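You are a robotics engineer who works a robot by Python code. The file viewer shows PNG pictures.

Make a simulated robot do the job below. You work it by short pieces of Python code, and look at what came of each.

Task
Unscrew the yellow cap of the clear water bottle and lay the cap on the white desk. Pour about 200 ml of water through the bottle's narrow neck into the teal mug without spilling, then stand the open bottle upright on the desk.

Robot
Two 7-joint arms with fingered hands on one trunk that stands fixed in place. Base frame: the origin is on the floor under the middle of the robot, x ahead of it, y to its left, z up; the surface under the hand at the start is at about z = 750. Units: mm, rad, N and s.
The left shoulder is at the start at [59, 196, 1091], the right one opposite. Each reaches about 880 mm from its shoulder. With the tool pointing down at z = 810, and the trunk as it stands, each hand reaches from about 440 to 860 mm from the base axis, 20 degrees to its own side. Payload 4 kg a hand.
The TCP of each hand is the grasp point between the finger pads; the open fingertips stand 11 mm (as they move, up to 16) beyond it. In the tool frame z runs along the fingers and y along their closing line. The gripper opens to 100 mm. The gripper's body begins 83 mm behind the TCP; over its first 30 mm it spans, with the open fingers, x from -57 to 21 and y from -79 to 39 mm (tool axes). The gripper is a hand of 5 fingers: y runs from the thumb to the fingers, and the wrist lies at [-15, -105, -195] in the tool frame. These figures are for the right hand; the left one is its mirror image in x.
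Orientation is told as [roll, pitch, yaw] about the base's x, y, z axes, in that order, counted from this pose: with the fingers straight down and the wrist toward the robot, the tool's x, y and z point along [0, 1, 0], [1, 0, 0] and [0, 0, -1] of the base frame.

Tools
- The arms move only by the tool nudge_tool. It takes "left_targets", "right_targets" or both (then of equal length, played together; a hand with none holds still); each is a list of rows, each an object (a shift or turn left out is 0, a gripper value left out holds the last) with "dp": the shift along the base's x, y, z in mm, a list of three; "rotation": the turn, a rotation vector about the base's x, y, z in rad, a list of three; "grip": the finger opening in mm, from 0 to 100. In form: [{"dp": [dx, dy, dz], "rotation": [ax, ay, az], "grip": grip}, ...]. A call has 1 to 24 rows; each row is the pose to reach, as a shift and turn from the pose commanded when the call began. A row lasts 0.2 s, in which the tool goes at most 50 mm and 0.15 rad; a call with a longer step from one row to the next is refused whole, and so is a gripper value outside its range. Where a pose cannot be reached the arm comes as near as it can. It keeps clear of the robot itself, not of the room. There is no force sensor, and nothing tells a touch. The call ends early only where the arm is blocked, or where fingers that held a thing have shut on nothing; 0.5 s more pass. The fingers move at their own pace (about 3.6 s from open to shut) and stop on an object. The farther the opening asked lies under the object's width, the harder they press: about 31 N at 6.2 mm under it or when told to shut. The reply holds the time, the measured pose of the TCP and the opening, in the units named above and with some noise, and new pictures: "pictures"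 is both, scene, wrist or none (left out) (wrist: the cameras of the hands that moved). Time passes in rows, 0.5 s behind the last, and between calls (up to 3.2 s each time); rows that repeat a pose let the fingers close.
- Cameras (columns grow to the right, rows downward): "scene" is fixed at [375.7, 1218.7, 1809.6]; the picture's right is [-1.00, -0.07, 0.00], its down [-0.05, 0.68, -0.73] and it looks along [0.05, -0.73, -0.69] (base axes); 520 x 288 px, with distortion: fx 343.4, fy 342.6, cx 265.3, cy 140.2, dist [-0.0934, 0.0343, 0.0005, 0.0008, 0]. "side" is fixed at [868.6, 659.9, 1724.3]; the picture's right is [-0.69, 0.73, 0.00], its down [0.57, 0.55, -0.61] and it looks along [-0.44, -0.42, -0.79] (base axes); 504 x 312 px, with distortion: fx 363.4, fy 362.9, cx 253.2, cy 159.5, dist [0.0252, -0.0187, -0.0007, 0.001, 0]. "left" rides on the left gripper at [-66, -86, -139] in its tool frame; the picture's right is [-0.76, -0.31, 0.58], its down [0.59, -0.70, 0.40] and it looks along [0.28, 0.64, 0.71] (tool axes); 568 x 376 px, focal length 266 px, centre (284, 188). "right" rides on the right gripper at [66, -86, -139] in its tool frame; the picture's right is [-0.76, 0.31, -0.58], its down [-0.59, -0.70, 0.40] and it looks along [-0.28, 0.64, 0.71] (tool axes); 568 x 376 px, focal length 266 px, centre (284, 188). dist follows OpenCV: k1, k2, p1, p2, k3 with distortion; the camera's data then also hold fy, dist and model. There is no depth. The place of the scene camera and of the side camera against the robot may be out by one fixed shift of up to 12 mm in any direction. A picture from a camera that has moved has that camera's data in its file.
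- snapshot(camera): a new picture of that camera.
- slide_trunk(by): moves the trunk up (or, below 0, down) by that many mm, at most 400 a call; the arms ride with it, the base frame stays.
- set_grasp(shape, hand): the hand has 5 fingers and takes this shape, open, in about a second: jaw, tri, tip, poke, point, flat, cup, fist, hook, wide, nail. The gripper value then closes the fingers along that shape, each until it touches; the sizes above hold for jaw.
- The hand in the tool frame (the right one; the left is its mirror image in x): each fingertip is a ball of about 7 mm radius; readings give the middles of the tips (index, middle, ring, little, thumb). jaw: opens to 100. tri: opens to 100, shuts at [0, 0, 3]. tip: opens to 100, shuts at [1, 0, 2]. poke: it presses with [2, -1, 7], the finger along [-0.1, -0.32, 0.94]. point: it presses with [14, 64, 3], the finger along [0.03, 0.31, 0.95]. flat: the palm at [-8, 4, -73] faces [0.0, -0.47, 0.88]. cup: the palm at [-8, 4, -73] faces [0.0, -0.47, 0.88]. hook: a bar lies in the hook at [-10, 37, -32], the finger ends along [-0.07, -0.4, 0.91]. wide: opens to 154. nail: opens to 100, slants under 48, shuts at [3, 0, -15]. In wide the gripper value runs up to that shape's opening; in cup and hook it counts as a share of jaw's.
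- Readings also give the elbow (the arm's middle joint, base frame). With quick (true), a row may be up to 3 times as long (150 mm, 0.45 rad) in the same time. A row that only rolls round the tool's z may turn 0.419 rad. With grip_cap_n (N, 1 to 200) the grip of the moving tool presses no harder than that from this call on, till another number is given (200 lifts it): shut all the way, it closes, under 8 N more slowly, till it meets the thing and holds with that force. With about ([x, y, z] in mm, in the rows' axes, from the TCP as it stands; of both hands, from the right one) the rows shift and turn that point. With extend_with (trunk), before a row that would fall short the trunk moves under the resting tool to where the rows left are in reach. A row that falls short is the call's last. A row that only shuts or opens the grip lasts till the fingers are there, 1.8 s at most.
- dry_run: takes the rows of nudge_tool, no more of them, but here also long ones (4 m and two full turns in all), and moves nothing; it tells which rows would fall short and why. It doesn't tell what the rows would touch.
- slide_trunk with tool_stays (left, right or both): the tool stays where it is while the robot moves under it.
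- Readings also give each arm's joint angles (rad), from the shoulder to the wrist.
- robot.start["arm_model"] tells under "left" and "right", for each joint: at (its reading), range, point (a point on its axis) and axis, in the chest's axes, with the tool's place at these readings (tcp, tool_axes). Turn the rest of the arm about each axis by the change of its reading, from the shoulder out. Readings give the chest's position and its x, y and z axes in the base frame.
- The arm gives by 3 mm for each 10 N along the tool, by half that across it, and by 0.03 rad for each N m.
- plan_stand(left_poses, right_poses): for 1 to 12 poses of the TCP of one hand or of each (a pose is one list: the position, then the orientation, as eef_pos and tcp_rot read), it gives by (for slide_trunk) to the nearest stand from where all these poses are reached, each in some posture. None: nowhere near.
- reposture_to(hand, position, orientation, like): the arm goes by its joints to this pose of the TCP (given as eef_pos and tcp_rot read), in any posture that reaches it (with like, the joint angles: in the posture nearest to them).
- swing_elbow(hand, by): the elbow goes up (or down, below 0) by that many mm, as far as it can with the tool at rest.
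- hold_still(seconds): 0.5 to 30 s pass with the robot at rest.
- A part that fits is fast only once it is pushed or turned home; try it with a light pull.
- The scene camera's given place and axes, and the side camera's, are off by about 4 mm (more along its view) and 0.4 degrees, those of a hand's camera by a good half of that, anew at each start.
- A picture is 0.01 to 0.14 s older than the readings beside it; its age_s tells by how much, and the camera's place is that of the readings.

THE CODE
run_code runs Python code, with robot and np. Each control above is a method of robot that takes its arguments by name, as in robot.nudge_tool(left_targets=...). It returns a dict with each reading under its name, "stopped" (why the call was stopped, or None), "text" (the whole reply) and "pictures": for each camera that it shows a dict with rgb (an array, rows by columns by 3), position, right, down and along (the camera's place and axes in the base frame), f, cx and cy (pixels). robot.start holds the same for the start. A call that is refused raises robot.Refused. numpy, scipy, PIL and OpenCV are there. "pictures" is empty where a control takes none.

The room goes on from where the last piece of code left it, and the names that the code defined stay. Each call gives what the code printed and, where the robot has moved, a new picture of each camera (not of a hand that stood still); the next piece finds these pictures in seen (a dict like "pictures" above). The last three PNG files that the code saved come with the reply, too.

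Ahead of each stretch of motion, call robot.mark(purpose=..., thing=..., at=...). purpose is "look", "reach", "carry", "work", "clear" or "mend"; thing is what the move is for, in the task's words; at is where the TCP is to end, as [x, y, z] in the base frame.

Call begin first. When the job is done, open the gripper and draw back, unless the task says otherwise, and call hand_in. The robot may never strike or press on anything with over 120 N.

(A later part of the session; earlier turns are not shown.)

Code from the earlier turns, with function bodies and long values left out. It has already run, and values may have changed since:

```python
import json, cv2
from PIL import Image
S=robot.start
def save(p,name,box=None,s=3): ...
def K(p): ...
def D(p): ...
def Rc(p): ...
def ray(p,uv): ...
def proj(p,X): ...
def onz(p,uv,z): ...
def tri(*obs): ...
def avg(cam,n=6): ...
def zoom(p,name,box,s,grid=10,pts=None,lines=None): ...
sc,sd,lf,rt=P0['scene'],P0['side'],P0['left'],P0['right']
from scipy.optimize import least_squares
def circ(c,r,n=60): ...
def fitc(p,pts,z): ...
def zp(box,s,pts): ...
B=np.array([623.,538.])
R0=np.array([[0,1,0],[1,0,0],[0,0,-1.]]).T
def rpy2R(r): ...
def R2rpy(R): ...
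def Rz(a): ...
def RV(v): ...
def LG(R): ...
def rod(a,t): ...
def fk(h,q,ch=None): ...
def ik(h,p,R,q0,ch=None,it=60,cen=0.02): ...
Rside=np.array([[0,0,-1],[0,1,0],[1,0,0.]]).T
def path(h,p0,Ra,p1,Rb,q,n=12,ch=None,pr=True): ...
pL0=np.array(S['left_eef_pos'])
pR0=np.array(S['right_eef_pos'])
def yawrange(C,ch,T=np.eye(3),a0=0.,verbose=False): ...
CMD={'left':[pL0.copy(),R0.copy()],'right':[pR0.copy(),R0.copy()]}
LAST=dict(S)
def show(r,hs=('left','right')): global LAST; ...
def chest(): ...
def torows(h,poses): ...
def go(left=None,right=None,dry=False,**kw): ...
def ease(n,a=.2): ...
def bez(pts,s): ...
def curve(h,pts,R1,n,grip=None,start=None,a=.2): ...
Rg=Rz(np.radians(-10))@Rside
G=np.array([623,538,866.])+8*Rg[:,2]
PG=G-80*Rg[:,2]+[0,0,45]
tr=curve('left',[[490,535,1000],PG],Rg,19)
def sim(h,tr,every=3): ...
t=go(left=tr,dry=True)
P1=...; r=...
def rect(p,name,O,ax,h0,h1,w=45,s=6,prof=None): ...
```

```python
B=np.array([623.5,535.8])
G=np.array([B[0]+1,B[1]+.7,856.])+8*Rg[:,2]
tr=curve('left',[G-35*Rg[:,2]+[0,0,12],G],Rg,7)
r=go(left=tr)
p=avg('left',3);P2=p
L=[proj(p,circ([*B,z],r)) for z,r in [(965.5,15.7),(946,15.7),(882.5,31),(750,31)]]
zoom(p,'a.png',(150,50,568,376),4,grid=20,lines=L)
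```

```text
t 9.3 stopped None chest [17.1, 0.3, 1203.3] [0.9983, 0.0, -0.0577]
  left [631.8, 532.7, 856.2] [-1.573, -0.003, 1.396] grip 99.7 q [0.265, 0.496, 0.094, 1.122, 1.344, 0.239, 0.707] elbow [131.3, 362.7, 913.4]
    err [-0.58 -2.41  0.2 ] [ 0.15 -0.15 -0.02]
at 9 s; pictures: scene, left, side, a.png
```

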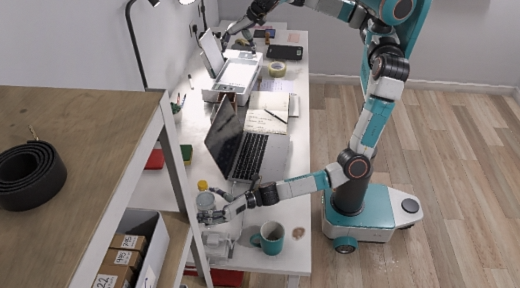

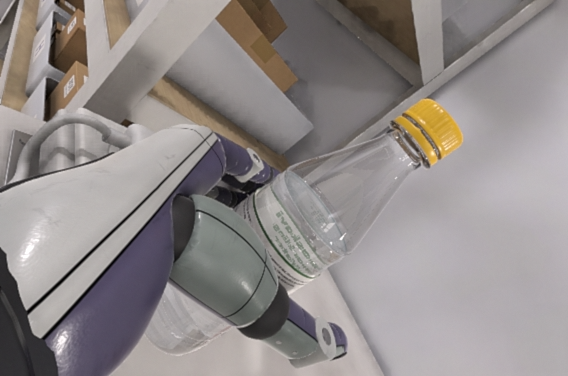

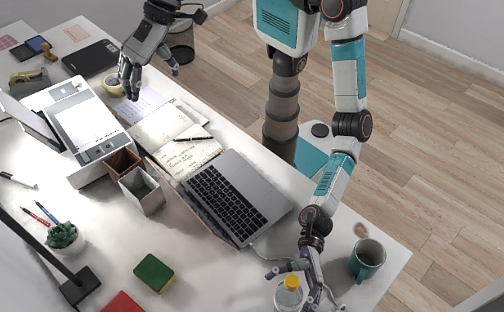

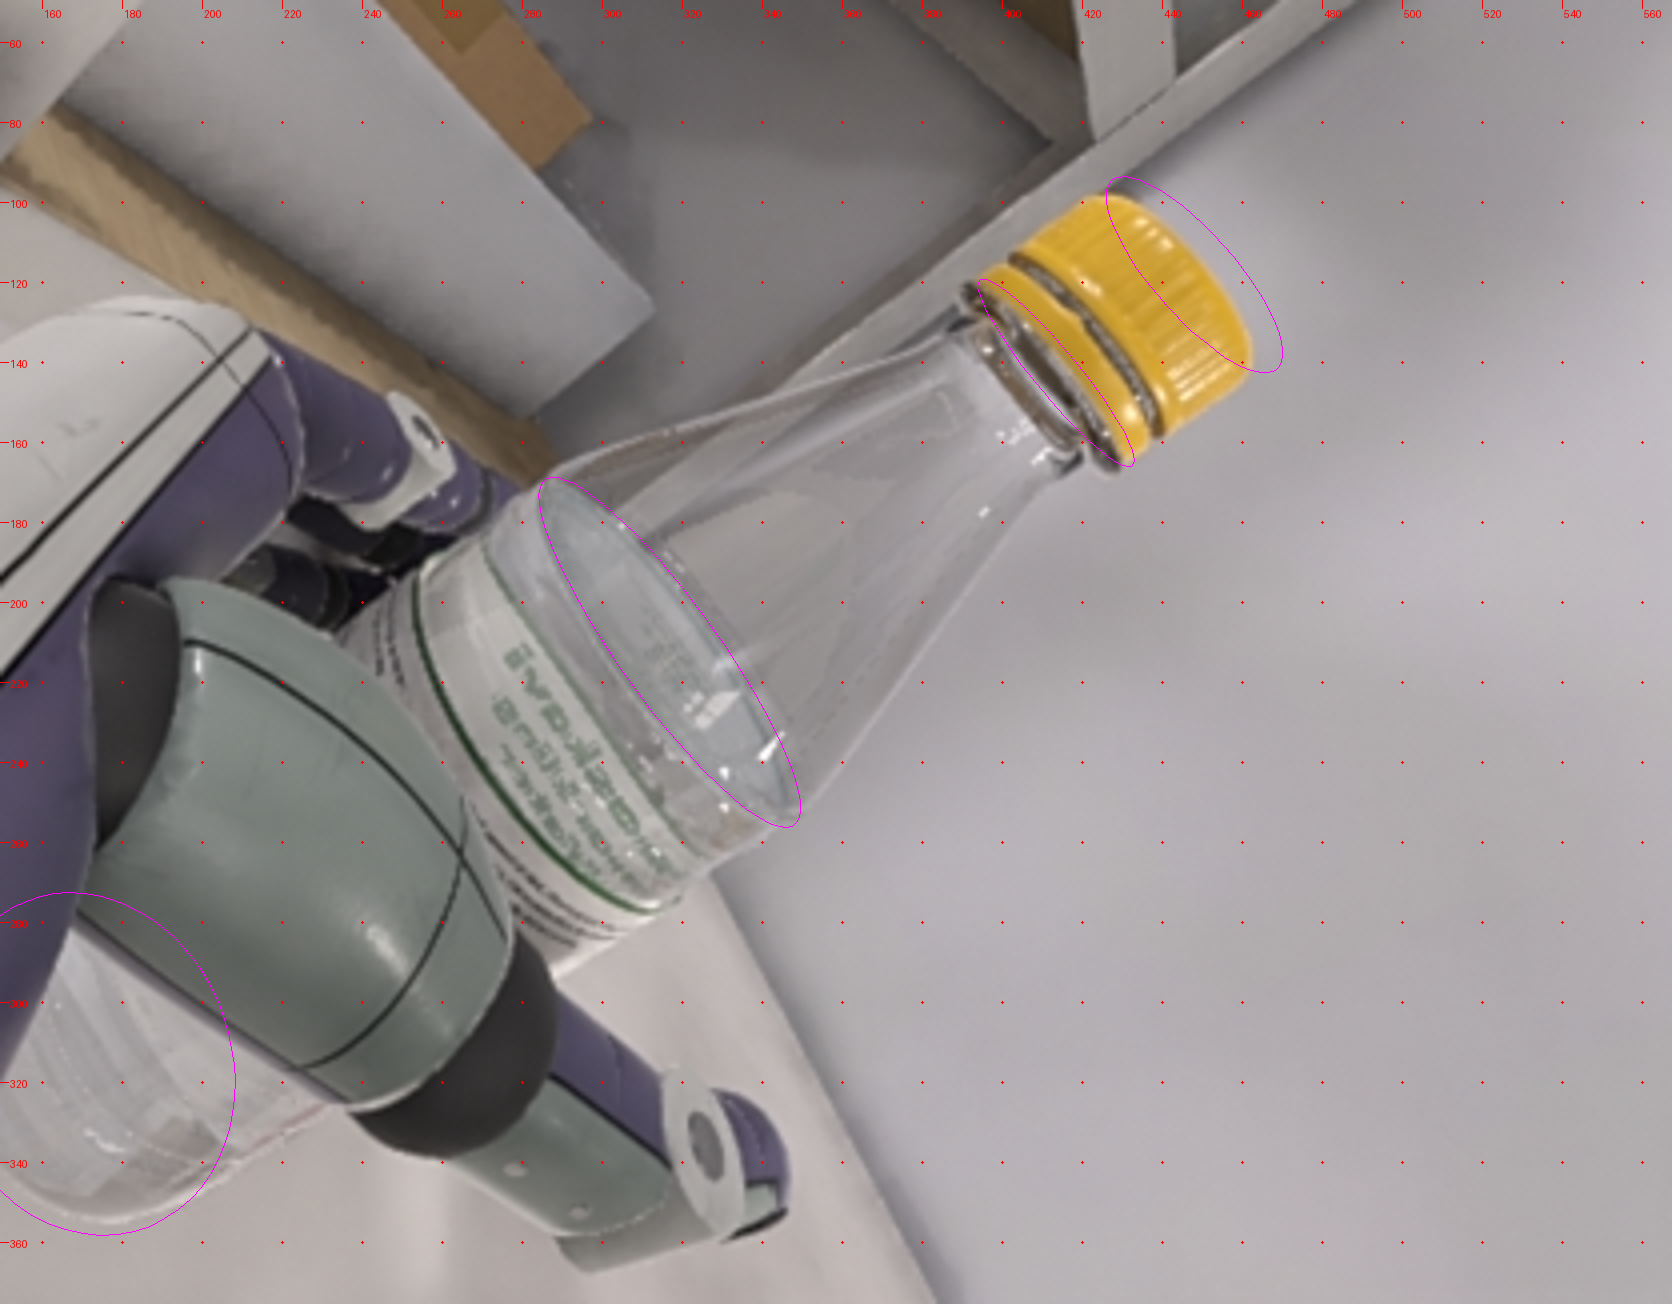

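```python
def ymask(p):
    a=p['rgb'].astype(float);return (a[...,0]-a[...,2])/(a[...,0]+1)
def ycen(p,box,th=.45):
    y=ymask(p);m=np.zeros(y.shape,bool);m[box[1]:box[3],box[0]:box[2]]=True;m&=(y>th)&(p['rgb'][...,0]>110)
    v,u=np.nonzero(m);h=cv2.convexHull(np.c_[u,v].astype(np.int32));M=cv2.moments(h);return (M['m10']/M['m00'],M['m01']/M['m00'])
print(tri((lf,ycen(lf,(260,185,295,220))),(P1['left'],ycen(P1['left'],(350,200,420,265))),(P2,ycen(P2,(380,90,475,175)))))
P2=avg('left',8)
p0,Ra=CMD['left'];G=p0+[2,2,0]
r=go(left=[(p0+[1,1,0],Rg,94),(G,Rg,88),(G,Rg,45)])
print(r['left_fingertips'])
P3=avg('left',4)
rect(P2,'a.png',[626,537,750],[0,0,1],80,230,s=8)
rect(P3,'b.png',[626,537,750],[0,0,1],80,230,s=8)
```

```text
(array([622.98, 536.56, 956.21]), [2.1, 1.7, 0.6])
t 12.3 stopped None chest [17.4, 0.5, 1203.2] [0.9983, 0.0, -0.058]
  left [634.3, 536.3, 856.3] [-1.573, -0.004, 1.396] grip 48.5 q [0.274, 0.51, 0.075, 1.103, 1.333, 0.248, 0.735] elbow [130.6, 366.9, 919.7]
    err [-0.08 -0.81  0.3 ] [ 0.2  -0.16 -0.02]
[[-4.6, 33.3, 3.8], [10.3, 31.8, 3.9], [27.8, 32.9, -0.2], [42.9, 33.2, -13.2], [-1.3, -34.5, 3.0]]
dist 159.8 u [ 0.4  -0.92  0.  ] cam h 169.5
dist 157.2 u [ 0.4  -0.92  0.  ] cam h 169.5
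at 12 s; pictures: scene, left, side, a.png, b.png
```

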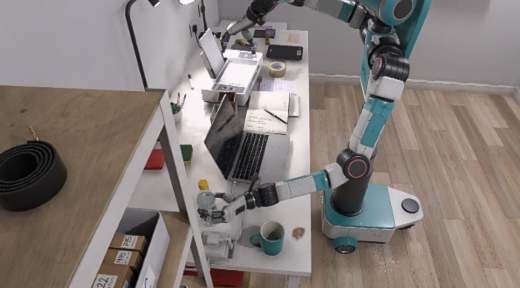

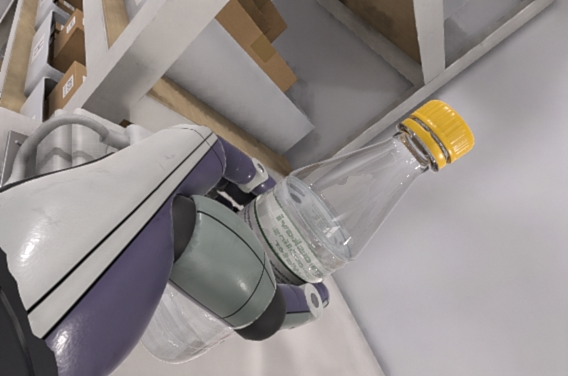

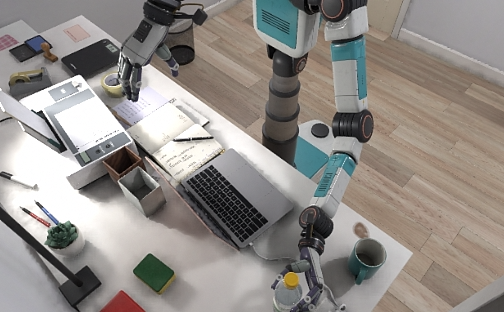

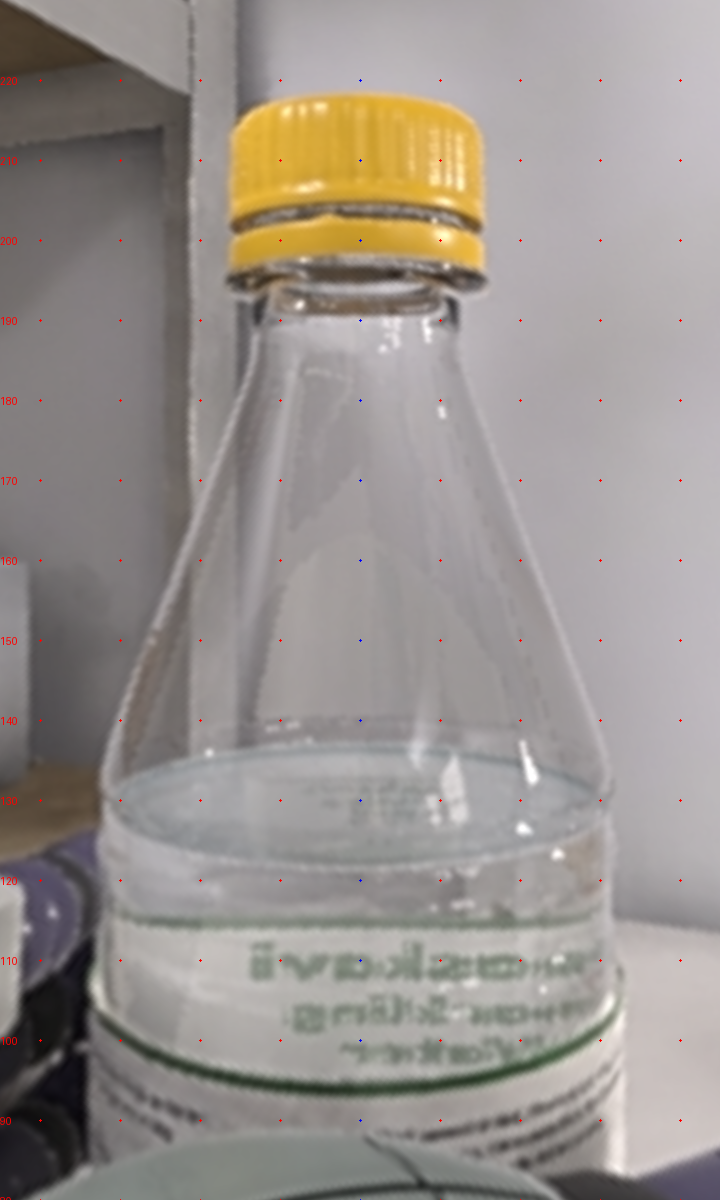

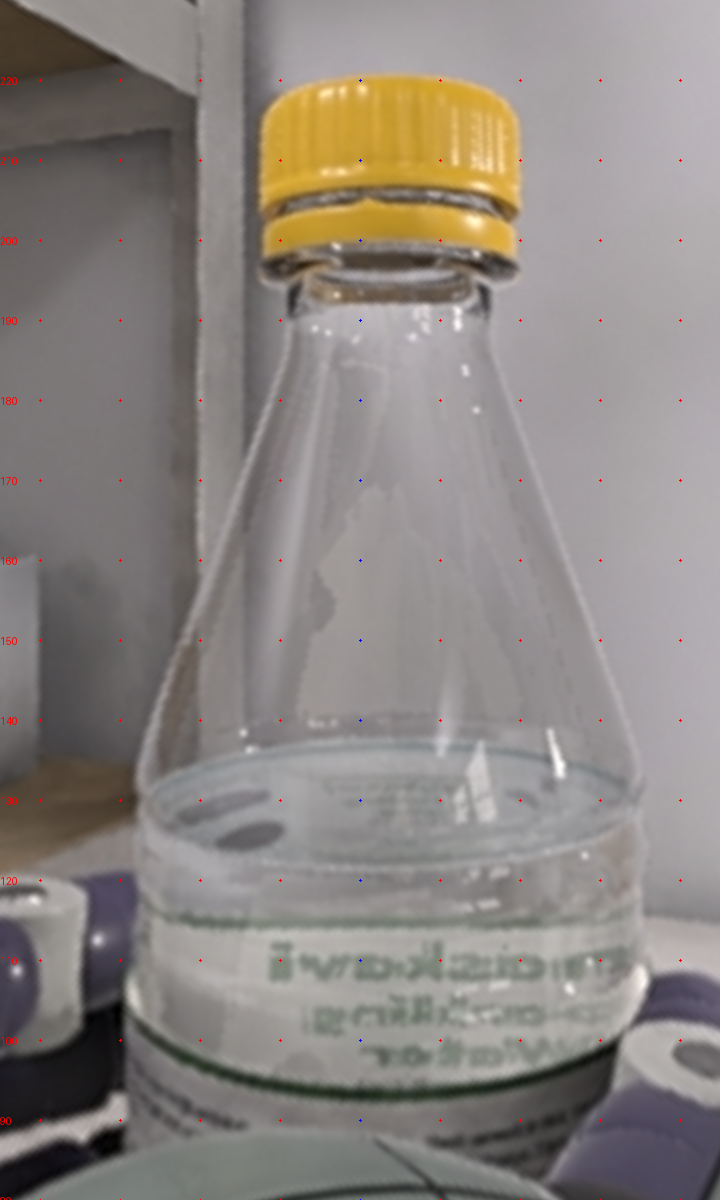

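```python
Rm=Rz(np.radians(-75))@Rside
Cm=np.array([405,70,1028.])
Pm=np.array([Cm[0],Cm[1],920.])+13*Rm[:,2]
p0=CMD['left'][0]
trL=curve('left',[p0+[0,0,110],[440,540,925],[400,380,920],Pm],Rm,23,grip=30)
print(max(np.linalg.norm(a[0]-b[0]) for a,b in zip(trL,trL[1:])))
sim('left',trL,2)
trR=curve('right',[[Cm[0],Cm[1],1130]],Rz(-2.7)@R0,23,grip=60)
sim('right',trR,3)
go(left=trL,right=trR,dry=True)
go(left=[trL[10]]+[trL[-1]]*14,right=[trR[10],trR[-1]]+[(Cm,Rz(a)@R0) for a in [-3.2,-3.6,-4,-3.5,-3,-2.5,-2,-1.5,-1,0,.6,1.1,1.3]],dry=True);
sim('right',trR+[(Cm,Rz(a)@R0) for a in np.r_[np.arange(-2.7,-3.8,-.1),np.arange(-3.8,1.4,.1)]],4)
```

```text
56.08888273672855
0 [634. 537. 859.] [0.28 0.51 0.09 1.11 1.34 0.23 0.72] 0.0 [132. 366. 918.] [424. 469. 844.]
2 [631. 537. 877.] [0.25 0.54 0.11 1.17 1.36 0.15 0.72] 0.0 [122. 375. 921.] [417. 480. 862.]
4 [613. 535. 903.] [0.16 0.67 0.07 1.28 1.38 0.11 0.86] 0.0 [ 93. 412. 940.] [394. 502. 889.]
6 [579. 528. 921.] [ 0.    0.92 -0.08  1.4   1.34  0.24  1.19] 0.0 [ 56. 469. 992.] [358. 521. 906.]
8 [539. 510. 928.] [-0.18  1.12 -0.13  1.5   1.27  0.39  1.43] 0.0 [  30.  503. 1045.] [318. 531. 913.]
10 [498. 479. 930.] [-0.4   1.24 -0.1   1.61  1.23  0.54  1.54] 0.0 [  14.  520. 1087.] [282. 527. 915.]
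12 [462. 432. 928.] [-0.59  1.31 -0.05  1.73  1.21  0.65  1.55] 0.0 [   7.  528. 1113.] [253. 505. 913.]
14 [434. 365. 925.] [-0.65  1.32 -0.06  1.86  1.18  0.67  1.48] 0.0 [   3.  528. 1117.] [236. 464. 910.]
16 [416. 278. 922.] [-0.52  1.24 -0.2   2.    1.13  0.56  1.37] 0.0 [  -2.  519. 1088.] [232. 401. 907.]
18 [408. 170. 920.] [-0.31  1.03 -0.36  2.11  1.09  0.31  1.19] 0.0 [  -5.  485. 1018.] [240. 314. 905.]
20 [408.  87. 920.] [-0.21  0.78 -0.42  2.14  1.08  0.07  1.03] 0.0 [ -4. 429. 951.] [251. 244. 905.]
22 [408.  57. 920.] [-0.19  0.67 -0.42  2.14  1.05 -0.02  0.98] 0.0 [ -4. 401. 928.] [256. 219. 905.]
0 [ 569.   71. 1177.] [ 1.92  0.21 -1.45  1.5  -1.92  1.6  -1.86] 0.0 [ 364. -236. 1303.] [ 464.   58. 1372.]
3 [ 555.   71. 1173.] [ 2.    0.16 -1.56  1.5  -1.86  1.67 -1.59] 0.0 [ 357. -219. 1328.] [ 449.   83. 1368.]
6 [ 528.   71. 1165.] [ 2.09  0.04 -1.68  1.43 -1.68  1.84 -1.16] 0.0 [ 346. -178. 1354.] [ 437.  126. 1360.]
9 [ 501.   71. 1157.] [ 2.17 -0.08 -1.81  1.31 -1.42  1.94 -0.78] 0.0 [ 332. -139. 1370.] [ 443.  159. 1352.]
12 [ 474.   71. 1150.] [ 2.24 -0.18 -1.99  1.19 -1.06  1.97 -0.43] 0.0 [ 315. -105. 1384.] [ 459.  176. 1345.]
15 [ 447.   70. 1142.] [ 2.28 -0.23 -2.13  1.13 -0.72  1.98 -0.08] 0.0 [ 308.  -92. 1388.] [ 478.  172. 1337.]
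18 [ 421.   70. 1134.] [ 2.24 -0.17 -2.1   1.16 -0.51  1.94  0.37] 0.0 [ 319. -113. 1382.] [ 492.  149. 1329.]
21 [ 406.   70. 1130.] [ 2.2  -0.09 -2.05  1.23 -0.45  1.87  0.65] 0.0 [ 329. -138. 1376.] [ 494.  130. 1325.]
22 [ 405.   70. 1130.] [ 2.19 -0.08 -2.03  1.23 -0.46  1.87  0.68] 0.0 [ 331. -141. 1373.] [ 494.  128. 1325.]
every row is in reach
right hand would fall short: row 3, 4, 5, 6, 7 (row 3: joint 7 at its end (1 is at the shoulder); short by 29.0 mm and 1.693 rad; another posture of the arm reaches the last pose; with extend_with the robot looks for a place from which the rows are in reach)
0 [ 569.   71. 1177.] [ 1.92  0.21 -1.45  1.5  -1.92  1.6  -1.86] 0.0 [ 364. -236. 1303.] [ 464.   58. 1372.]
4 [ 546.   71. 1170.] [ 2.03  0.12 -1.6   1.49 -1.81  1.73 -1.44] 0.0 [ 354. -206. 1337.] [ 443.   98. 1365.]
8 [ 510.   71. 1160.] [ 2.14 -0.04 -1.77  1.36 -1.51  1.91 -0.9 ] 0.0 [ 337. -151. 1366.] [ 439.  150. 1355.]
12 [ 474.   71. 1150.] [ 2.24 -0.18 -1.99  1.19 -1.06  1.97 -0.43] 0.0 [ 315. -105. 1384.] [ 459.  176. 1345.]
16 [ 438.   70. 1140.] [ 2.27 -0.22 -2.13  1.13 -0.64  1.98  0.06] 0.0 [ 310.  -95. 1386.] [ 484.  166. 1334.]
20 [ 409.   70. 1131.] [ 2.22 -0.11 -2.07  1.21 -0.46  1.89  0.59] 0.0 [ 326. -131. 1378.] [ 494.  134. 1326.]
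24 [ 405.   70. 1028.] [ 2.02 -0.06 -2.07  1.31 -0.56  1.67  0.77] 0.0 [ 358. -149. 1319.] [ 499.  119. 1223.]
28 [ 405.   70. 1028.] [ 1.97  0.07 -2.    1.38 -0.53  1.52  1.11] 0.0 [ 365. -192. 1306.] [ 511.   79. 1223.]
32 [ 405.   70. 1028.] [ 1.95  0.2  -1.96  1.5  -0.55  1.3   1.46] 0.0 [ 364. -237. 1301.] [ 506.   37. 1223.]
36 [ 405.   70. 1028.] [ 1.91  0.22 -1.89  1.5  -0.61  1.33  1.5 ] 0.0 [ 368. -243. 1287.] [ 506.   37. 1223.]
40 [ 405.   70. 1028.] [ 1.85  0.11 -1.82  1.38 -0.69  1.6   1.23] 0.0 [ 374. -205. 1271.] [ 511.   79. 1223.]
44 [ 405.   70. 1028.] [ 1.85  0.01 -1.82  1.31 -0.78  1.79  0.92] 0.0 [ 373. -169. 1271.] [ 499.  119. 1223.]
48 [ 405.   70. 1028.] [ 1.9  -0.07 -1.87  1.33 -0.87  1.88  0.59] 0.0 [ 367. -142. 1285.] [ 472.  152. 1223.]
52 [ 405.   70. 1028.] [ 1.98 -0.12 -1.92  1.41 -0.98  1.89  0.26] 0.0 [ 357. -125. 1308.] [ 435.  172. 1223.]
56 [ 405.   70. 1028.] [ 2.06 -0.14 -1.96  1.55 -1.12  1.82 -0.03] 0.0 [ 347. -120. 1332.] [ 393.  176. 1223.]
60 [ 405.   70. 1028.] [ 2.13 -0.12 -1.96  1.71 -1.28  1.72 -0.29] 0.0 [ 339. -127. 1353.] [ 353.  163. 1223.]
64 [ 405.   70. 1028.] [ 2.17 -0.06 -1.96  1.89 -1.48  1.6  -0.53] 0.0 [ 335. -148. 1367.] [ 321.  135. 1223.]
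68 [ 405.   70. 1028.] [ 2.17  0.04 -1.95  2.05 -1.7   1.48 -0.78] 0.0 [ 337. -182. 1372.] [ 302.   97. 1223.]
72 [ 405.   70. 1028.] [ 2.15  0.18 -1.94  2.17 -1.9   1.33 -1.09] 0.0 [ 340. -228. 1362.] [ 300.   55. 1223.]
76 [ 405.   70. 1028.] [ 2.08  0.33 -1.92  2.22 -2.03  1.13 -1.48] 0.0 [ 342. -280. 1339.] [ 314.   15. 1223.]
80 [ 405.   70. 1028.] [ 2.01  0.46 -1.89  2.2  -1.98  0.9  -1.98] 0.0 [ 338. -321. 1314.] [ 342.  -16. 1223.]
84 [ 405.   70. 1028.] [ 1.96  0.52 -1.87  2.1  -1.67  0.72 -2.66] 0.0 [ 336. -340. 1296.] [ 381.  -33. 1223.]
85 [ 405.   70. 1028.] [ 1.93  0.52 -1.84  2.07 -1.57  0.72 -2.86] 0.0 [ 337. -342. 1287.] [ 391.  -35. 1223.]
at 12 s; pictures: scene, side
```

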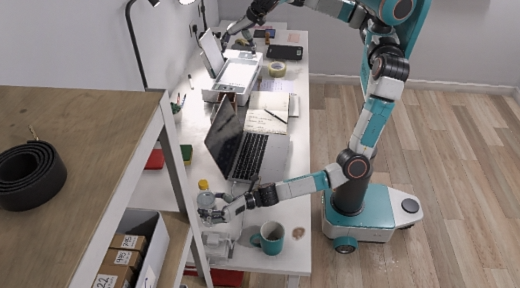

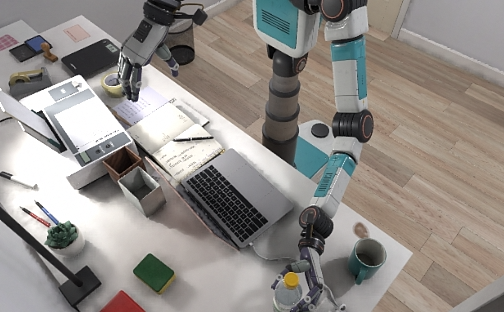

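```python
def torows(h,poses):
    p0,Ra=CMD[h];rows=[];wp=np.zeros(3)
    for P in poses:
        w=LG(P[1]@Ra.T);n=np.linalg.norm(w)
        if n>1e-6: w=min([w/n*(n+2*np.pi*k) for k in (-1,0,1)],key=lambda v:np.linalg.norm(v-wp))
        wp=w
        d={'dp':(np.array(P[0])-p0).tolist(),'rotation':w.tolist()}
        if len(P)>2 and P[2] is not None:d['grip']=float(P[2])
        rows.append(d)
    return rows
def curve(h,pts,R1,n,grip=None,start=None,a=.2,w=None,rf=lambda s:s):
    p0,Ra=start or CMD[h]
    if w is None:w=LG(R1@Ra.T)
    w=np.array(w,float)
    T=np.linspace(0,1,200);X=np.array([bez([p0]+list(pts),t) for t in T]);L=np.r_[0,np.cumsum(np.linalg.norm(np.diff(X,axis=0),axis=1)+1e-9)]
    return [(bez([p0]+list(pts),np.interp(s*L[-1],L,T)),RV(w*rf(s))@Ra,grip) for s in ease(n,a)]
r=go(left=[(*CMD['left'],25)]);print(r['left_fingertips'])
robot.mark(purpose='reach',thing='yellow cap',at=Cm.tolist())
r=robot.set_grasp(shape='tri',hand='right');show(r);print(r['left_fingertips'],r['right_fingertips'])
P3=avg('left',4)
rect(P3,'b.png',[621,533,750],[0,0,1],-30,230,s=5)
```

```text
t 13.0 stopped None chest [17.4, 0.5, 1203.2] [0.9983, 0.0, -0.058]
  left [634.5, 536.1, 856.2] [-1.573, -0.003, 1.396] grip 47.9 q [0.274, 0.508, 0.077, 1.105, 1.335, 0.246, 0.731] elbow [130.6, 366.9, 919.7]
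    err [ 0.12 -1.01  0.2 ] [ 0.15 -0.15 -0.02]
[[-5.6, 33.9, 3.7], [10.3, 31.8, 3.9], [27.1, 33.1, 0.1], [42.1, 34.3, -13.0], [-1.3, -34.5, 3.0]]
t 13.9 stopped None chest [17.4, 0.5, 1203.2] [0.9983, 0.0, -0.058]
  left [634.4, 536.2, 856.3] [-1.573, -0.003, 1.396] grip 47.1 q [0.274, 0.508, 0.077, 1.105, 1.335, 0.246, 0.731] elbow [130.6, 366.9, 919.7]
    err [ 0.02 -0.91  0.3 ] [ 0.15 -0.15 -0.02]
  right [571.1, 70.9, 1178.3] [-0.001, 0.003, 0.0] grip 99.7 q [1.895, 0.204, -1.421, 1.497, -1.944, 1.609, -1.885] elbow [369.2, -239.8, 1302.5]
    err [ 0.7 -0.3  1. ] [-0.06  0.17  0.  ]
[[-5.6, 33.9, 3.7], [11.2, 31.2, 4.9], [27.1, 33.1, 0.1], [42.1, 35.8, -13.4], [-1.3, -34.5, 3.0]] [[8.7, 55.4, -0.8], [-9.1, 56.6, 3.2], [-23.9, -14.9, -34.8], [-34.5, -12.9, -41.4], [0.3, -58.2, 2.6]]
dist 150.9 u [ 0.39 -0.92  0.  ] cam h 169.6
at 14 s; pictures: scene, side, b.png
```

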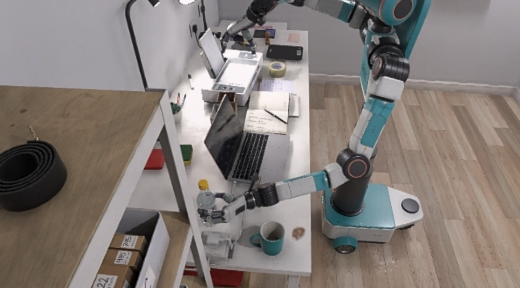

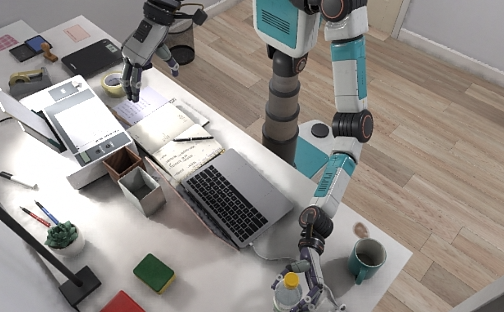

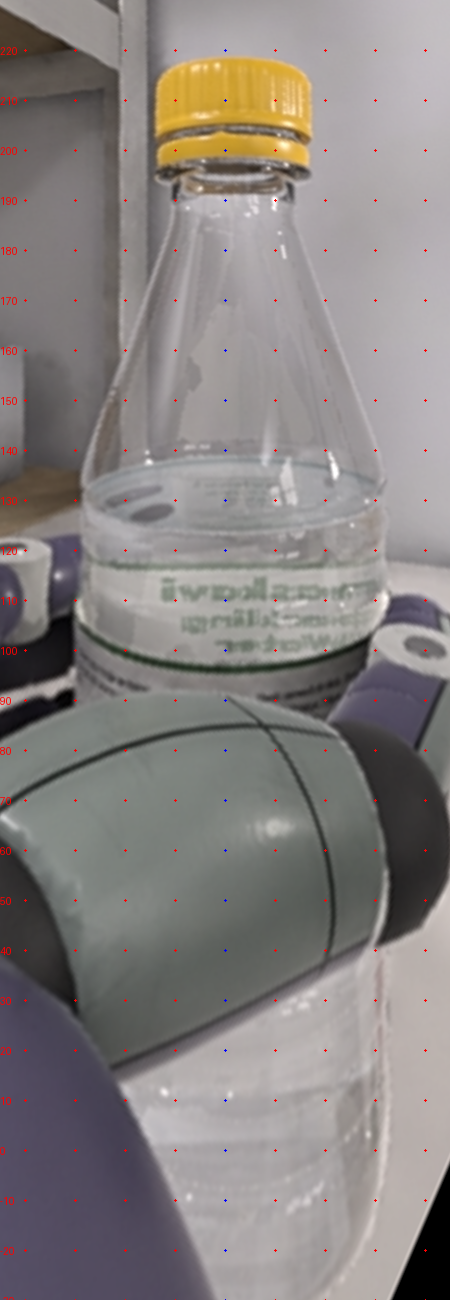

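```python
GRASP=[CMD['left'][0].copy(),CMD['left'][1].copy()]
p0=CMD['left'][0]
trL=curve('left',[p0+[0,0,120],[440,540,925],[400,380,920],Pm],Rm,24,grip=25,a=.24)
print(max(np.linalg.norm(a[0]-b[0]) for a,b in zip(trL,trL[1:])))
print(np.array([t[0] for t in trL]).round()[:14])
trR=curve('right',[[Cm[0]+20,Cm[1]-15,1110],[Cm[0],Cm[1],1095]],Rz(-2.9)@R0,24,grip=60,a=.15,w=[0,0,-2.9])
t=go(left=trL,right=trR,dry=True)
t2=go(left=[trL[10]]+[trL[-1]]*14,right=[trR[10],trR[-1]]+[(Cm,Rz(a)@R0) for a in [-3.2,-3.6,-4,-3.5,-3,-2.5,-2,-1.5,-1,0,.6,1.1,1.3]],dry=True)
if t.startswith('every'):
    robot.mark(purpose='carry',thing='clear water bottle',at=Pm.tolist())
    r=go(left=trL,right=trR);print(r['left_fingertips'],r['right_fingertips'])
```

```text
34.80753790829604
[[634. 537. 859.]
 [634. 537. 868.]
 [630. 537. 883.]
 [619. 536. 901.]
 [598. 533. 917.]
 [568. 524. 928.]
 [537. 509. 932.]
 [509. 489. 933.]
 [485. 464. 932.]
 [465. 436. 930.]
 [449. 405. 928.]
 [437. 372. 926.]
 [427. 339. 924.]
 [420. 305. 923.]]
every row is in reach
every row is in reach
t 19.3 stopped None chest [17.4, 0.2, 1202.8] [0.9983, 0.0, -0.0581]
  left [407.8, 55.4, 921.5] [-1.574, 0.0, 0.264] grip 47.7 q [-0.319, 0.213, -0.068, 2.149, 1.428, -0.513, 0.365] elbow [-57.4, 266.0, 879.0]
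    err [-0.56 -2.04  1.5 ] [-0.18 -0.05  0.13]
  right [405.8, 70.7, 1095.9] [0.002, 0.0, -2.898] grip 61.7 q [2.033, 0.005, -1.887, 1.286, -0.571, 1.799, 0.948] elbow [356.9, -167.8, 1326.5]
    err [0.8 0.7 0.9] [-0.11 -0.03  0.11]
[[-4.8, 32.4, 4.3], [11.2, 31.2, 4.9], [27.6, 32.9, 0.2], [42.8, 44.8, -15.8], [-0.4, -34.0, 3.3]] [[10.3, 37.0, 3.6], [-8.7, 37.4, 3.6], [-24.0, -16.7, -40.8], [-32.7, -16.0, -48.4], [-0.3, -37.9, 3.0]]
at 19 s; pictures: scene, right, left, side
```

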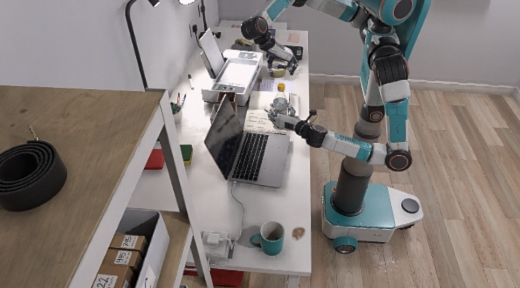

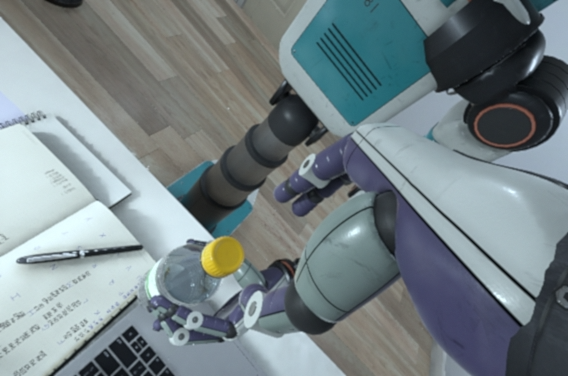

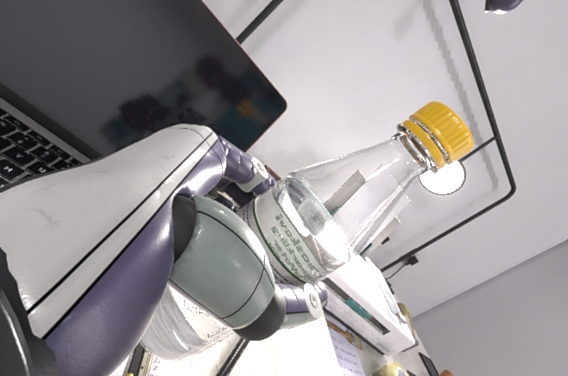

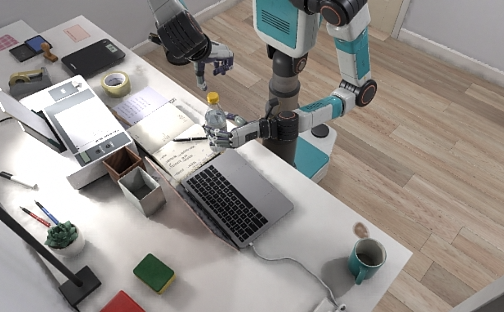

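```python
P4={c:avg(c,5) for c in ['left','right','side','scene']}
def capfit(obs,x0,r=15.7):
    # fit centre of cap top to yellow silhouettes (cap + ring), vertical axis
    ang=np.linspace(0,2*np.pi,24,endpoint=False);dirs=np.c_[np.cos(ang),np.sin(ang)];sup=[]
    for p,box in obs:
        s=4;im=cv2.resize(p['rgb'][box[1]:box[3],box[0]:box[2]],None,fx=s,fy=s,interpolation=cv2.INTER_CUBIC).astype(float)
        y=im[...,0]-im[...,2];th=(np.percentile(y,97)+np.median(y[y<40]))/2
        v,u=np.nonzero(y>th);Q=np.c_[(u+.5)/s-.5+box[0],(v+.5)/s-.5+box[1]];sup.append((Q@dirs.T).max(0))
    def f(x):
        X=np.vstack([circ(x[:3]+[0,0,dz],rr+x[3]) for dz,rr in [(0,r-2.2),(-.7,r-.7),(-2.2,r),(-19.5,r)]])
        return np.concatenate([((proj(p,X)@dirs.T).max(0)-s)*np.linalg.norm(p['position']-x[:3])/p['f'] for (p,b),s in zip(obs,sup)]+[[x[3]*30]])
    o=least_squares(f,np.r_[x0,0]);return o.x,np.std(o.fun)
oL=(P4['left'],(385,90,485,180));oR=(P4['right'],(190,225,255,290));oS=(P4['side'],(200,85,226,110))
for o in ([oL],[oR],[oL,oR],[oL,oS],[oR,oS]):print(capfit(o,np.array([405,68,1031.])))
zoom(P4['right'],'a.png',(120,130,400,370),5,pts=proj(P4['right'],np.array(LAST['right_eef_pos'])+np.array(LAST['right_fingertips'])@CMD['right'][1].T))
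zoom(P4['left'],'b.png',(220,0,568,340),4,pts=np.vstack([proj(P4['left'],np.array(LAST[h+'_eef_pos'])+np.array(LAST[h+'_fingertips'])@CMD[h][1].T) for h in CMD]))
zoom(P4['side'],'c.png',(160,30,300,170),8)
```

```text
(array([ 412.79,   51.89, 1034.99,    0.  ]), np.float64(0.6796246484622248))
(array([ 399.55,   63.02, 1022.77,   -0.  ]), np.float64(0.31348212693030153))
(array([ 403.51,   61.02, 1031.53,   -0.05]), np.float64(0.8420392275652032))
(array([ 402.  ,   58.79, 1033.54,   -0.07]), np.float64(3.560468960730432))
(array([ 404.4 ,   60.76, 1040.58,   -0.06]), np.float64(2.4448712985058743))
at 19 s; pictures: a.png, b.png, c.png
```

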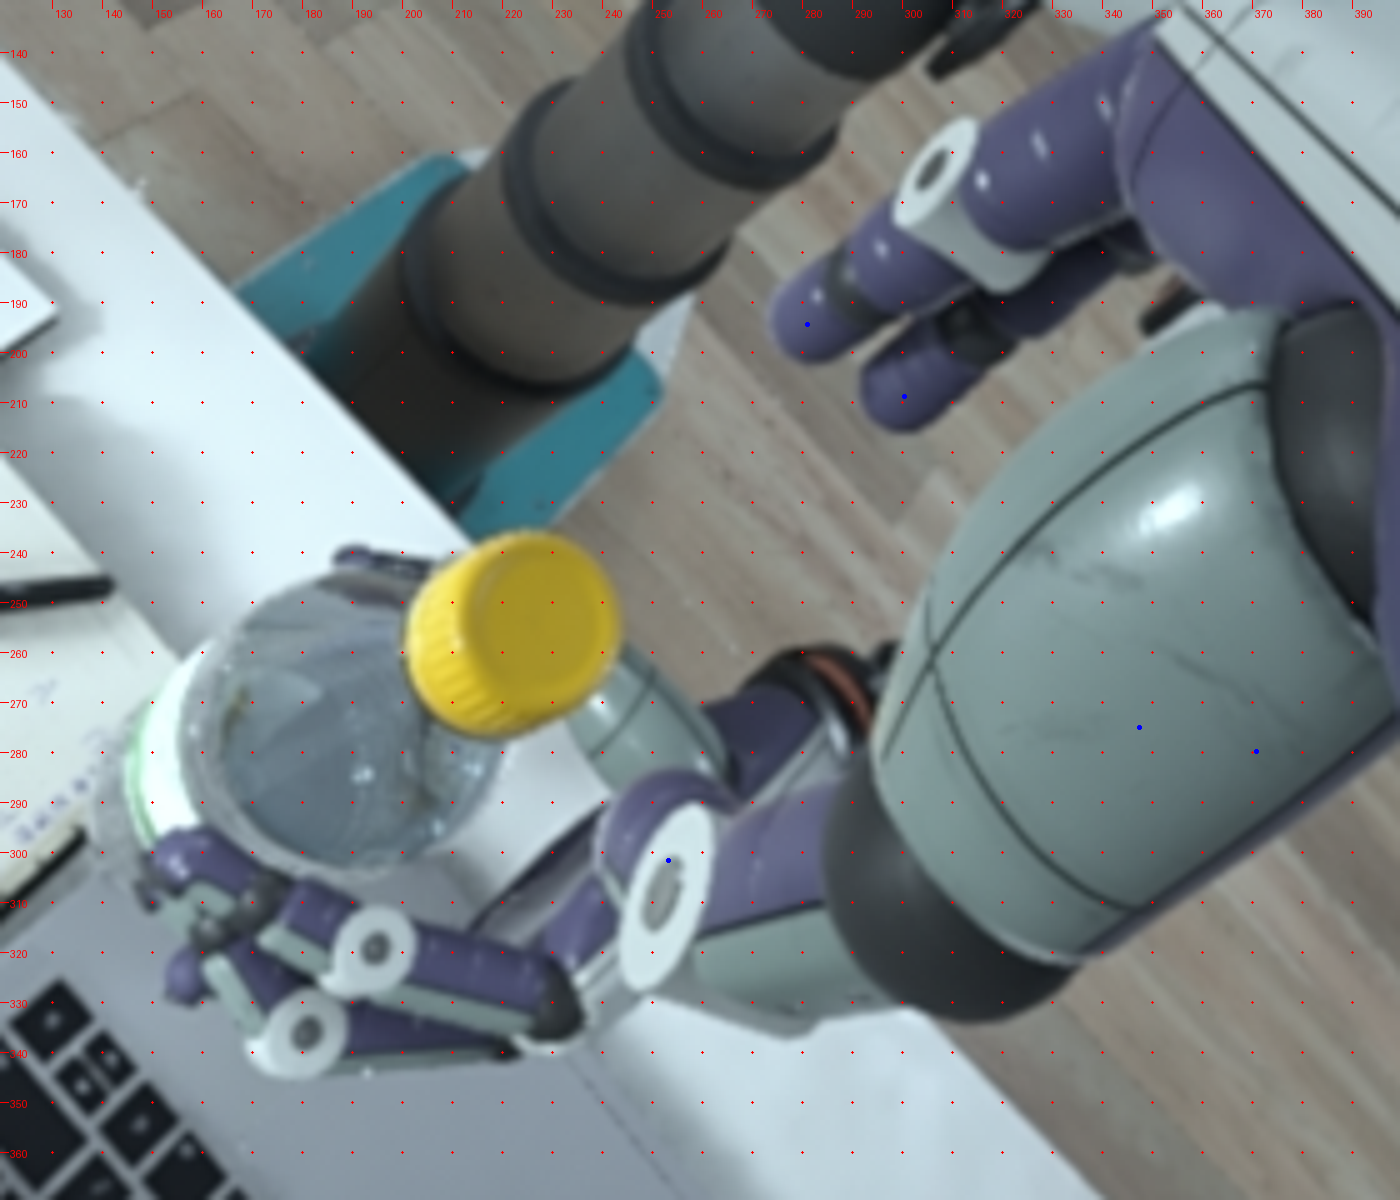

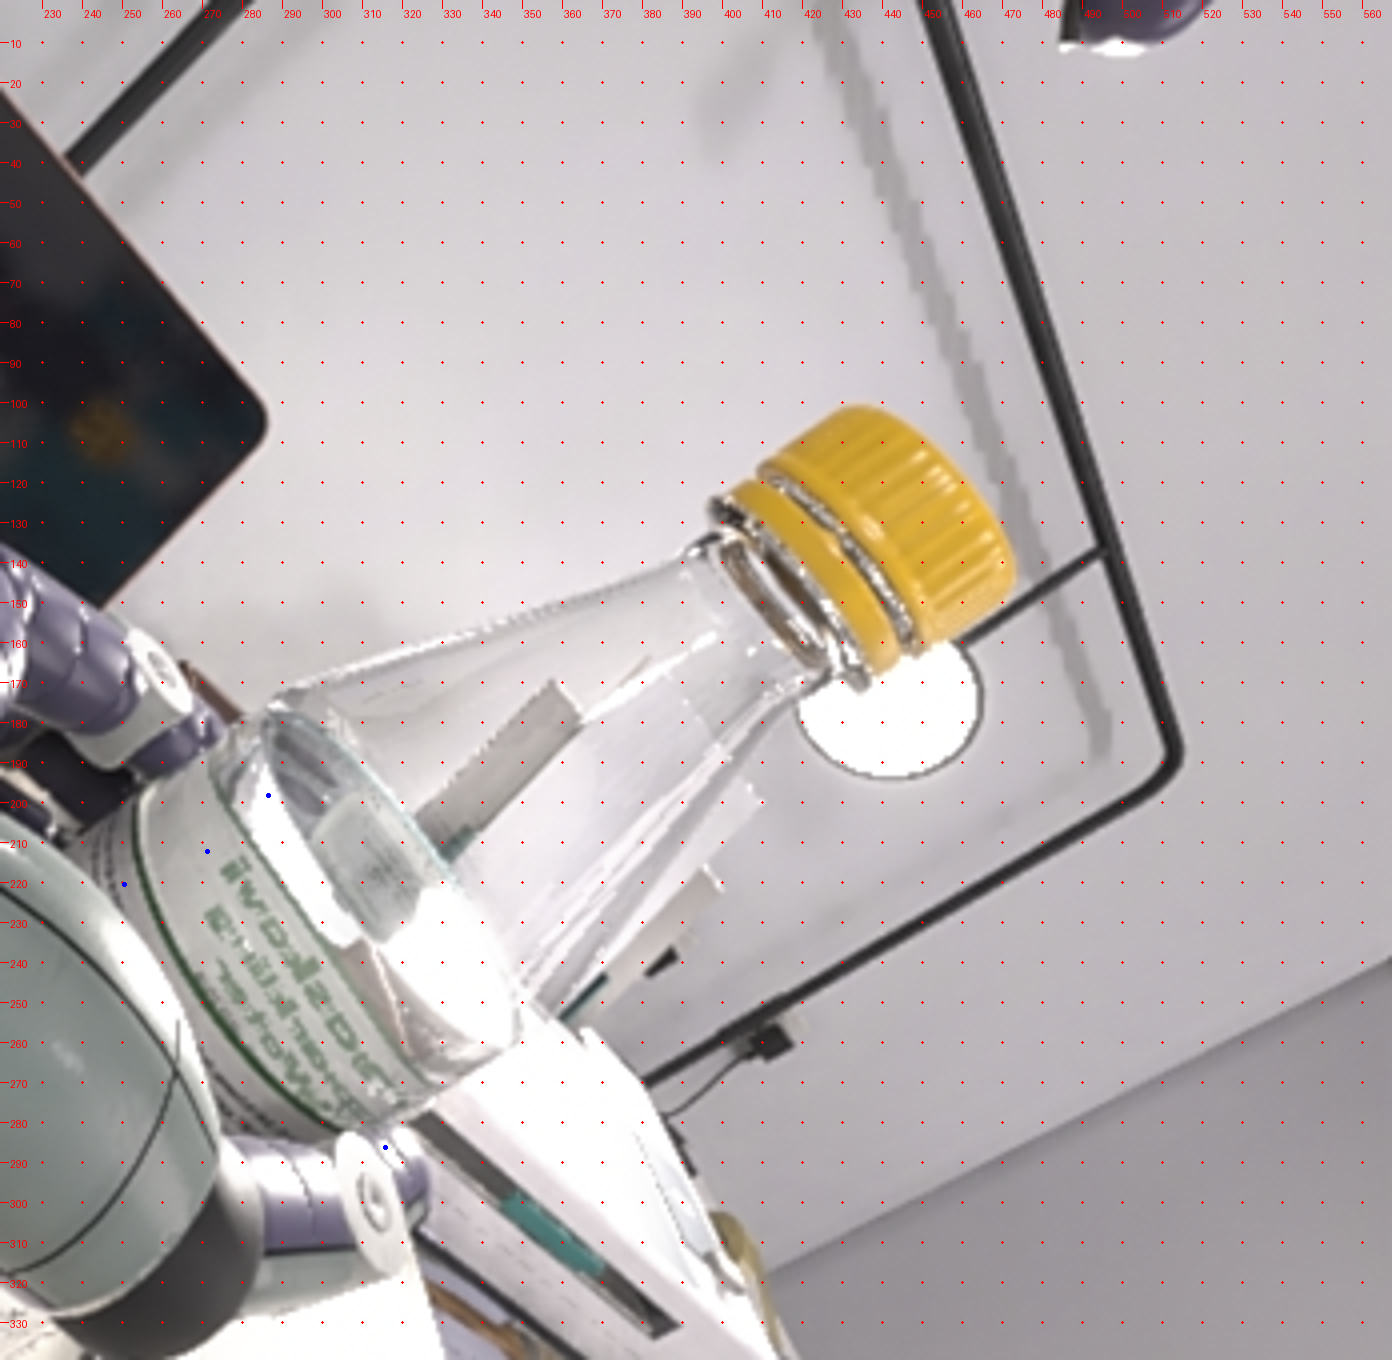

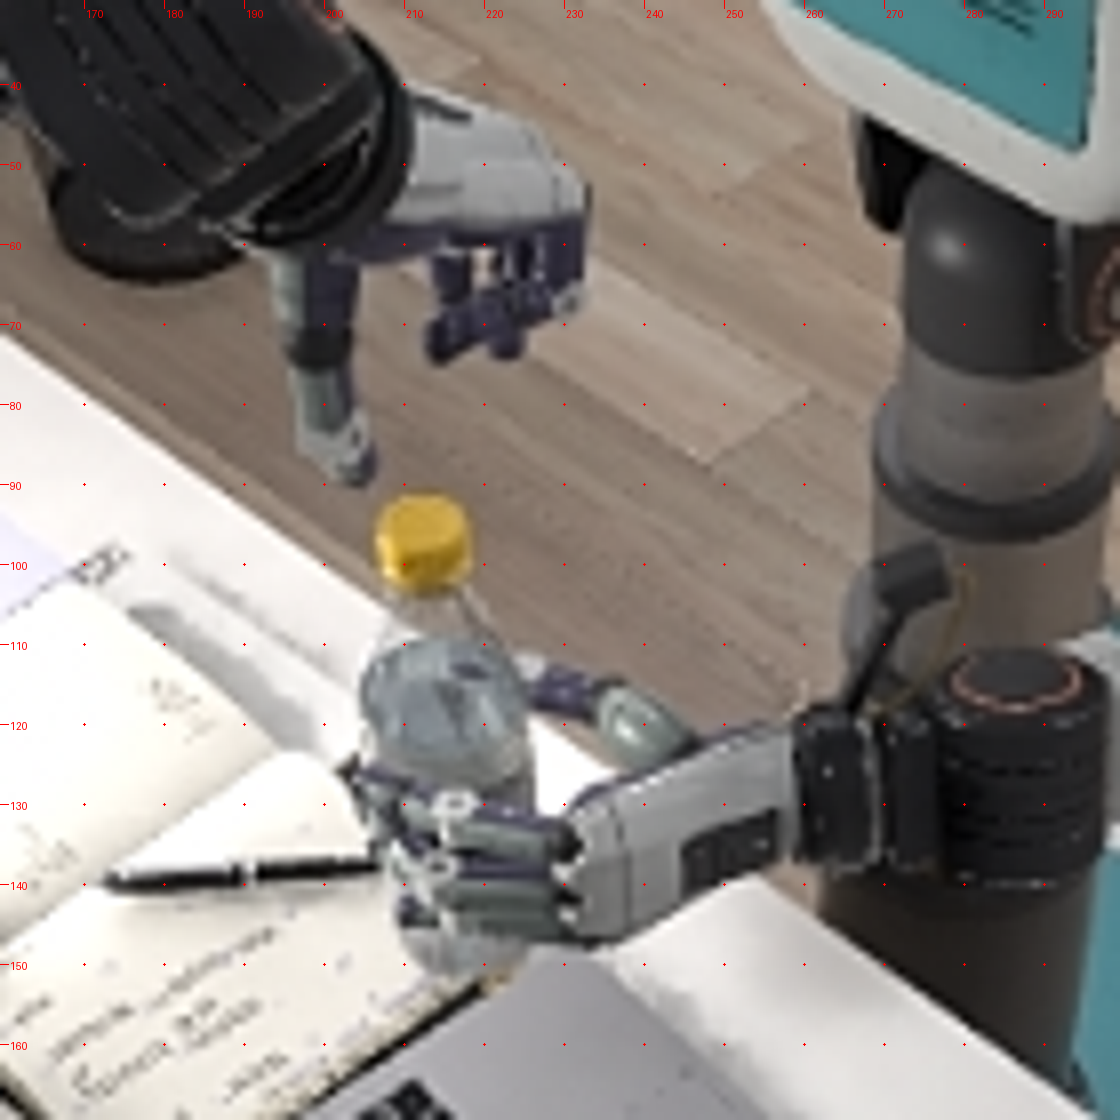

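```python
Cg=np.array([403.3,61.2,1027.8])-[.6,.4,.8]
for a0 in [-4.4,-4.8,-5.1]:
    go(right=[(Cg+[0,0,30],Rz(-3.6)@R0)]+[(Cg,Rz(a)@R0) for a in list(np.linspace(a0,1.25,20))],dry=True)
sim('right',[(Cg,Rz(a)@R0) for a in np.arange(-2.9,-5.2,-.1)],3)
```

```text
every row is in reach
every row is in reach
every row is in reach
0 [ 403.   61. 1027.] [ 1.94  0.03 -1.94  1.36 -0.66  1.68  0.93] 0.0 [ 368. -179. 1295.] [ 501.  101. 1222.]
3 [ 403.   61. 1027.] [ 1.92  0.12 -1.92  1.41 -0.61  1.55  1.17] 0.0 [ 370. -208. 1291.] [ 509.   70. 1222.]
6 [ 403.   61. 1027.] [ 1.91  0.21 -1.9   1.5  -0.61  1.39  1.42] 0.0 [ 368. -241. 1288.] [ 507.   38. 1222.]
9 [ 403.   61. 1027.] [ 1.92  0.31 -1.9   1.61 -0.63  1.2   1.67] 0.0 [ 362. -273. 1288.] [ 495.    8. 1222.]
12 [ 403.   61. 1027.] [ 1.95  0.39 -1.92  1.73 -0.69  0.99  1.95] 0.0 [ 352. -301. 1295.] [ 475.  -17. 1222.]
15 [ 403.   61. 1027.] [ 2.02  0.44 -1.99  1.86 -0.78  0.76  2.27] 0.0 [ 339. -319. 1314.] [ 449.  -35. 1222.]
18 [ 403.   61. 1027.] [ 2.18  0.42 -2.16  1.99 -0.86  0.49  2.63] 0.0 [ 320. -315. 1358.] [ 419.  -44. 1222.]
21 [ 403.   61. 1027.] [ 2.45  0.24 -2.43  2.1  -0.73  0.15  2.87] 0.0 [ 284. -259. 1433.] [ 387.  -44. 1222.]
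22 [ 403.   61. 1027.] [ 2.52  0.16 -2.5   2.13 -0.59  0.05  2.87] 0.0 [ 270. -233. 1453.] [ 377.  -42. 1222.]
at 19 s; pictures: scene, side
```

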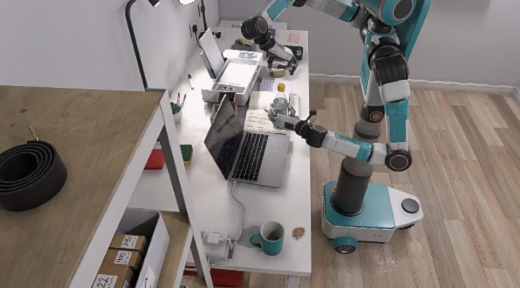

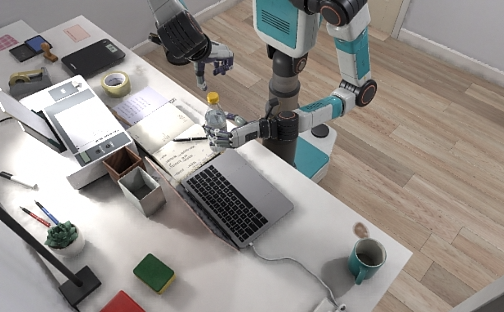

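```python
A0=-4.6
robot.mark(purpose='reach',thing='yellow cap',at=Cg.tolist())
tr=curve('right',[Cg+[0,0,50],Cg+[0,0,35],Cg],Rz(A0)@R0,14,grip=48,a=.15,w=[0,0,A0+2.9])
r=go(right=tr);print(r['right_fingertips'],r['left_eef_pos'])
P5={c:avg(c,4) for c in ['left','right']}
def tipsW(h): return np.array(LAST[h+'_eef_pos'])+np.array(LAST[h+'_fingertips'])@rpy2R(LAST[h+'_tcp_rot']).T
print(tipsW('right'))
zoom(P5['right'],'a.png',(180,160,360,330),6,pts=proj(P5['right'],tipsW('right')),lines=[proj(P5['right'],circ(np.array(LAST['right_eef_pos'])+[0,0,dz],15.7)) for dz in (1.5,-10.5)])
zoom(P5['left'],'b.png',(350,20,550,200),6,pts=proj(P5['left'],tipsW('right')))
rect(P5['left'],'c.png',[403.5,61,1031],[0,0,1],-40,30,w=50,s=10)
```

```text
t 22.6 stopped None chest [17.3, 0.2, 1202.8] [0.9983, 0.0, -0.058]
  right [404.8, 61.8, 1027.9] [-0.002, -0.003, 1.682] grip 46.8 q [2.288, 0.333, -2.299, 1.946, -0.421, 0.461, 2.169] elbow [312.4, -283.5, 1389.5]
    err [2.1 1.  0.9] [ 0.18 -0.09 -0.07]
[[9.1, 31.6, 4.5], [-9.7, 31.3, 4.1], [-22.8, -16.8, -41.1], [-32.7, -16.0, -48.4], [0.4, -32.1, 2.9]] [407.7, 55.5, 921.5]
[[ 392.26   92.21 1023.48]
 [ 410.97   94.   1023.91]
 [ 429.26   47.5  1068.99]
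 [ 438.99   49.37 1076.32]
 [ 407.97   29.86 1024.9 ]]
dist 157.1 u [-0.68 -0.74  0.  ] cam h -47.0
at 23 s; pictures: scene, right, side, a.png, b.png, c.png
```

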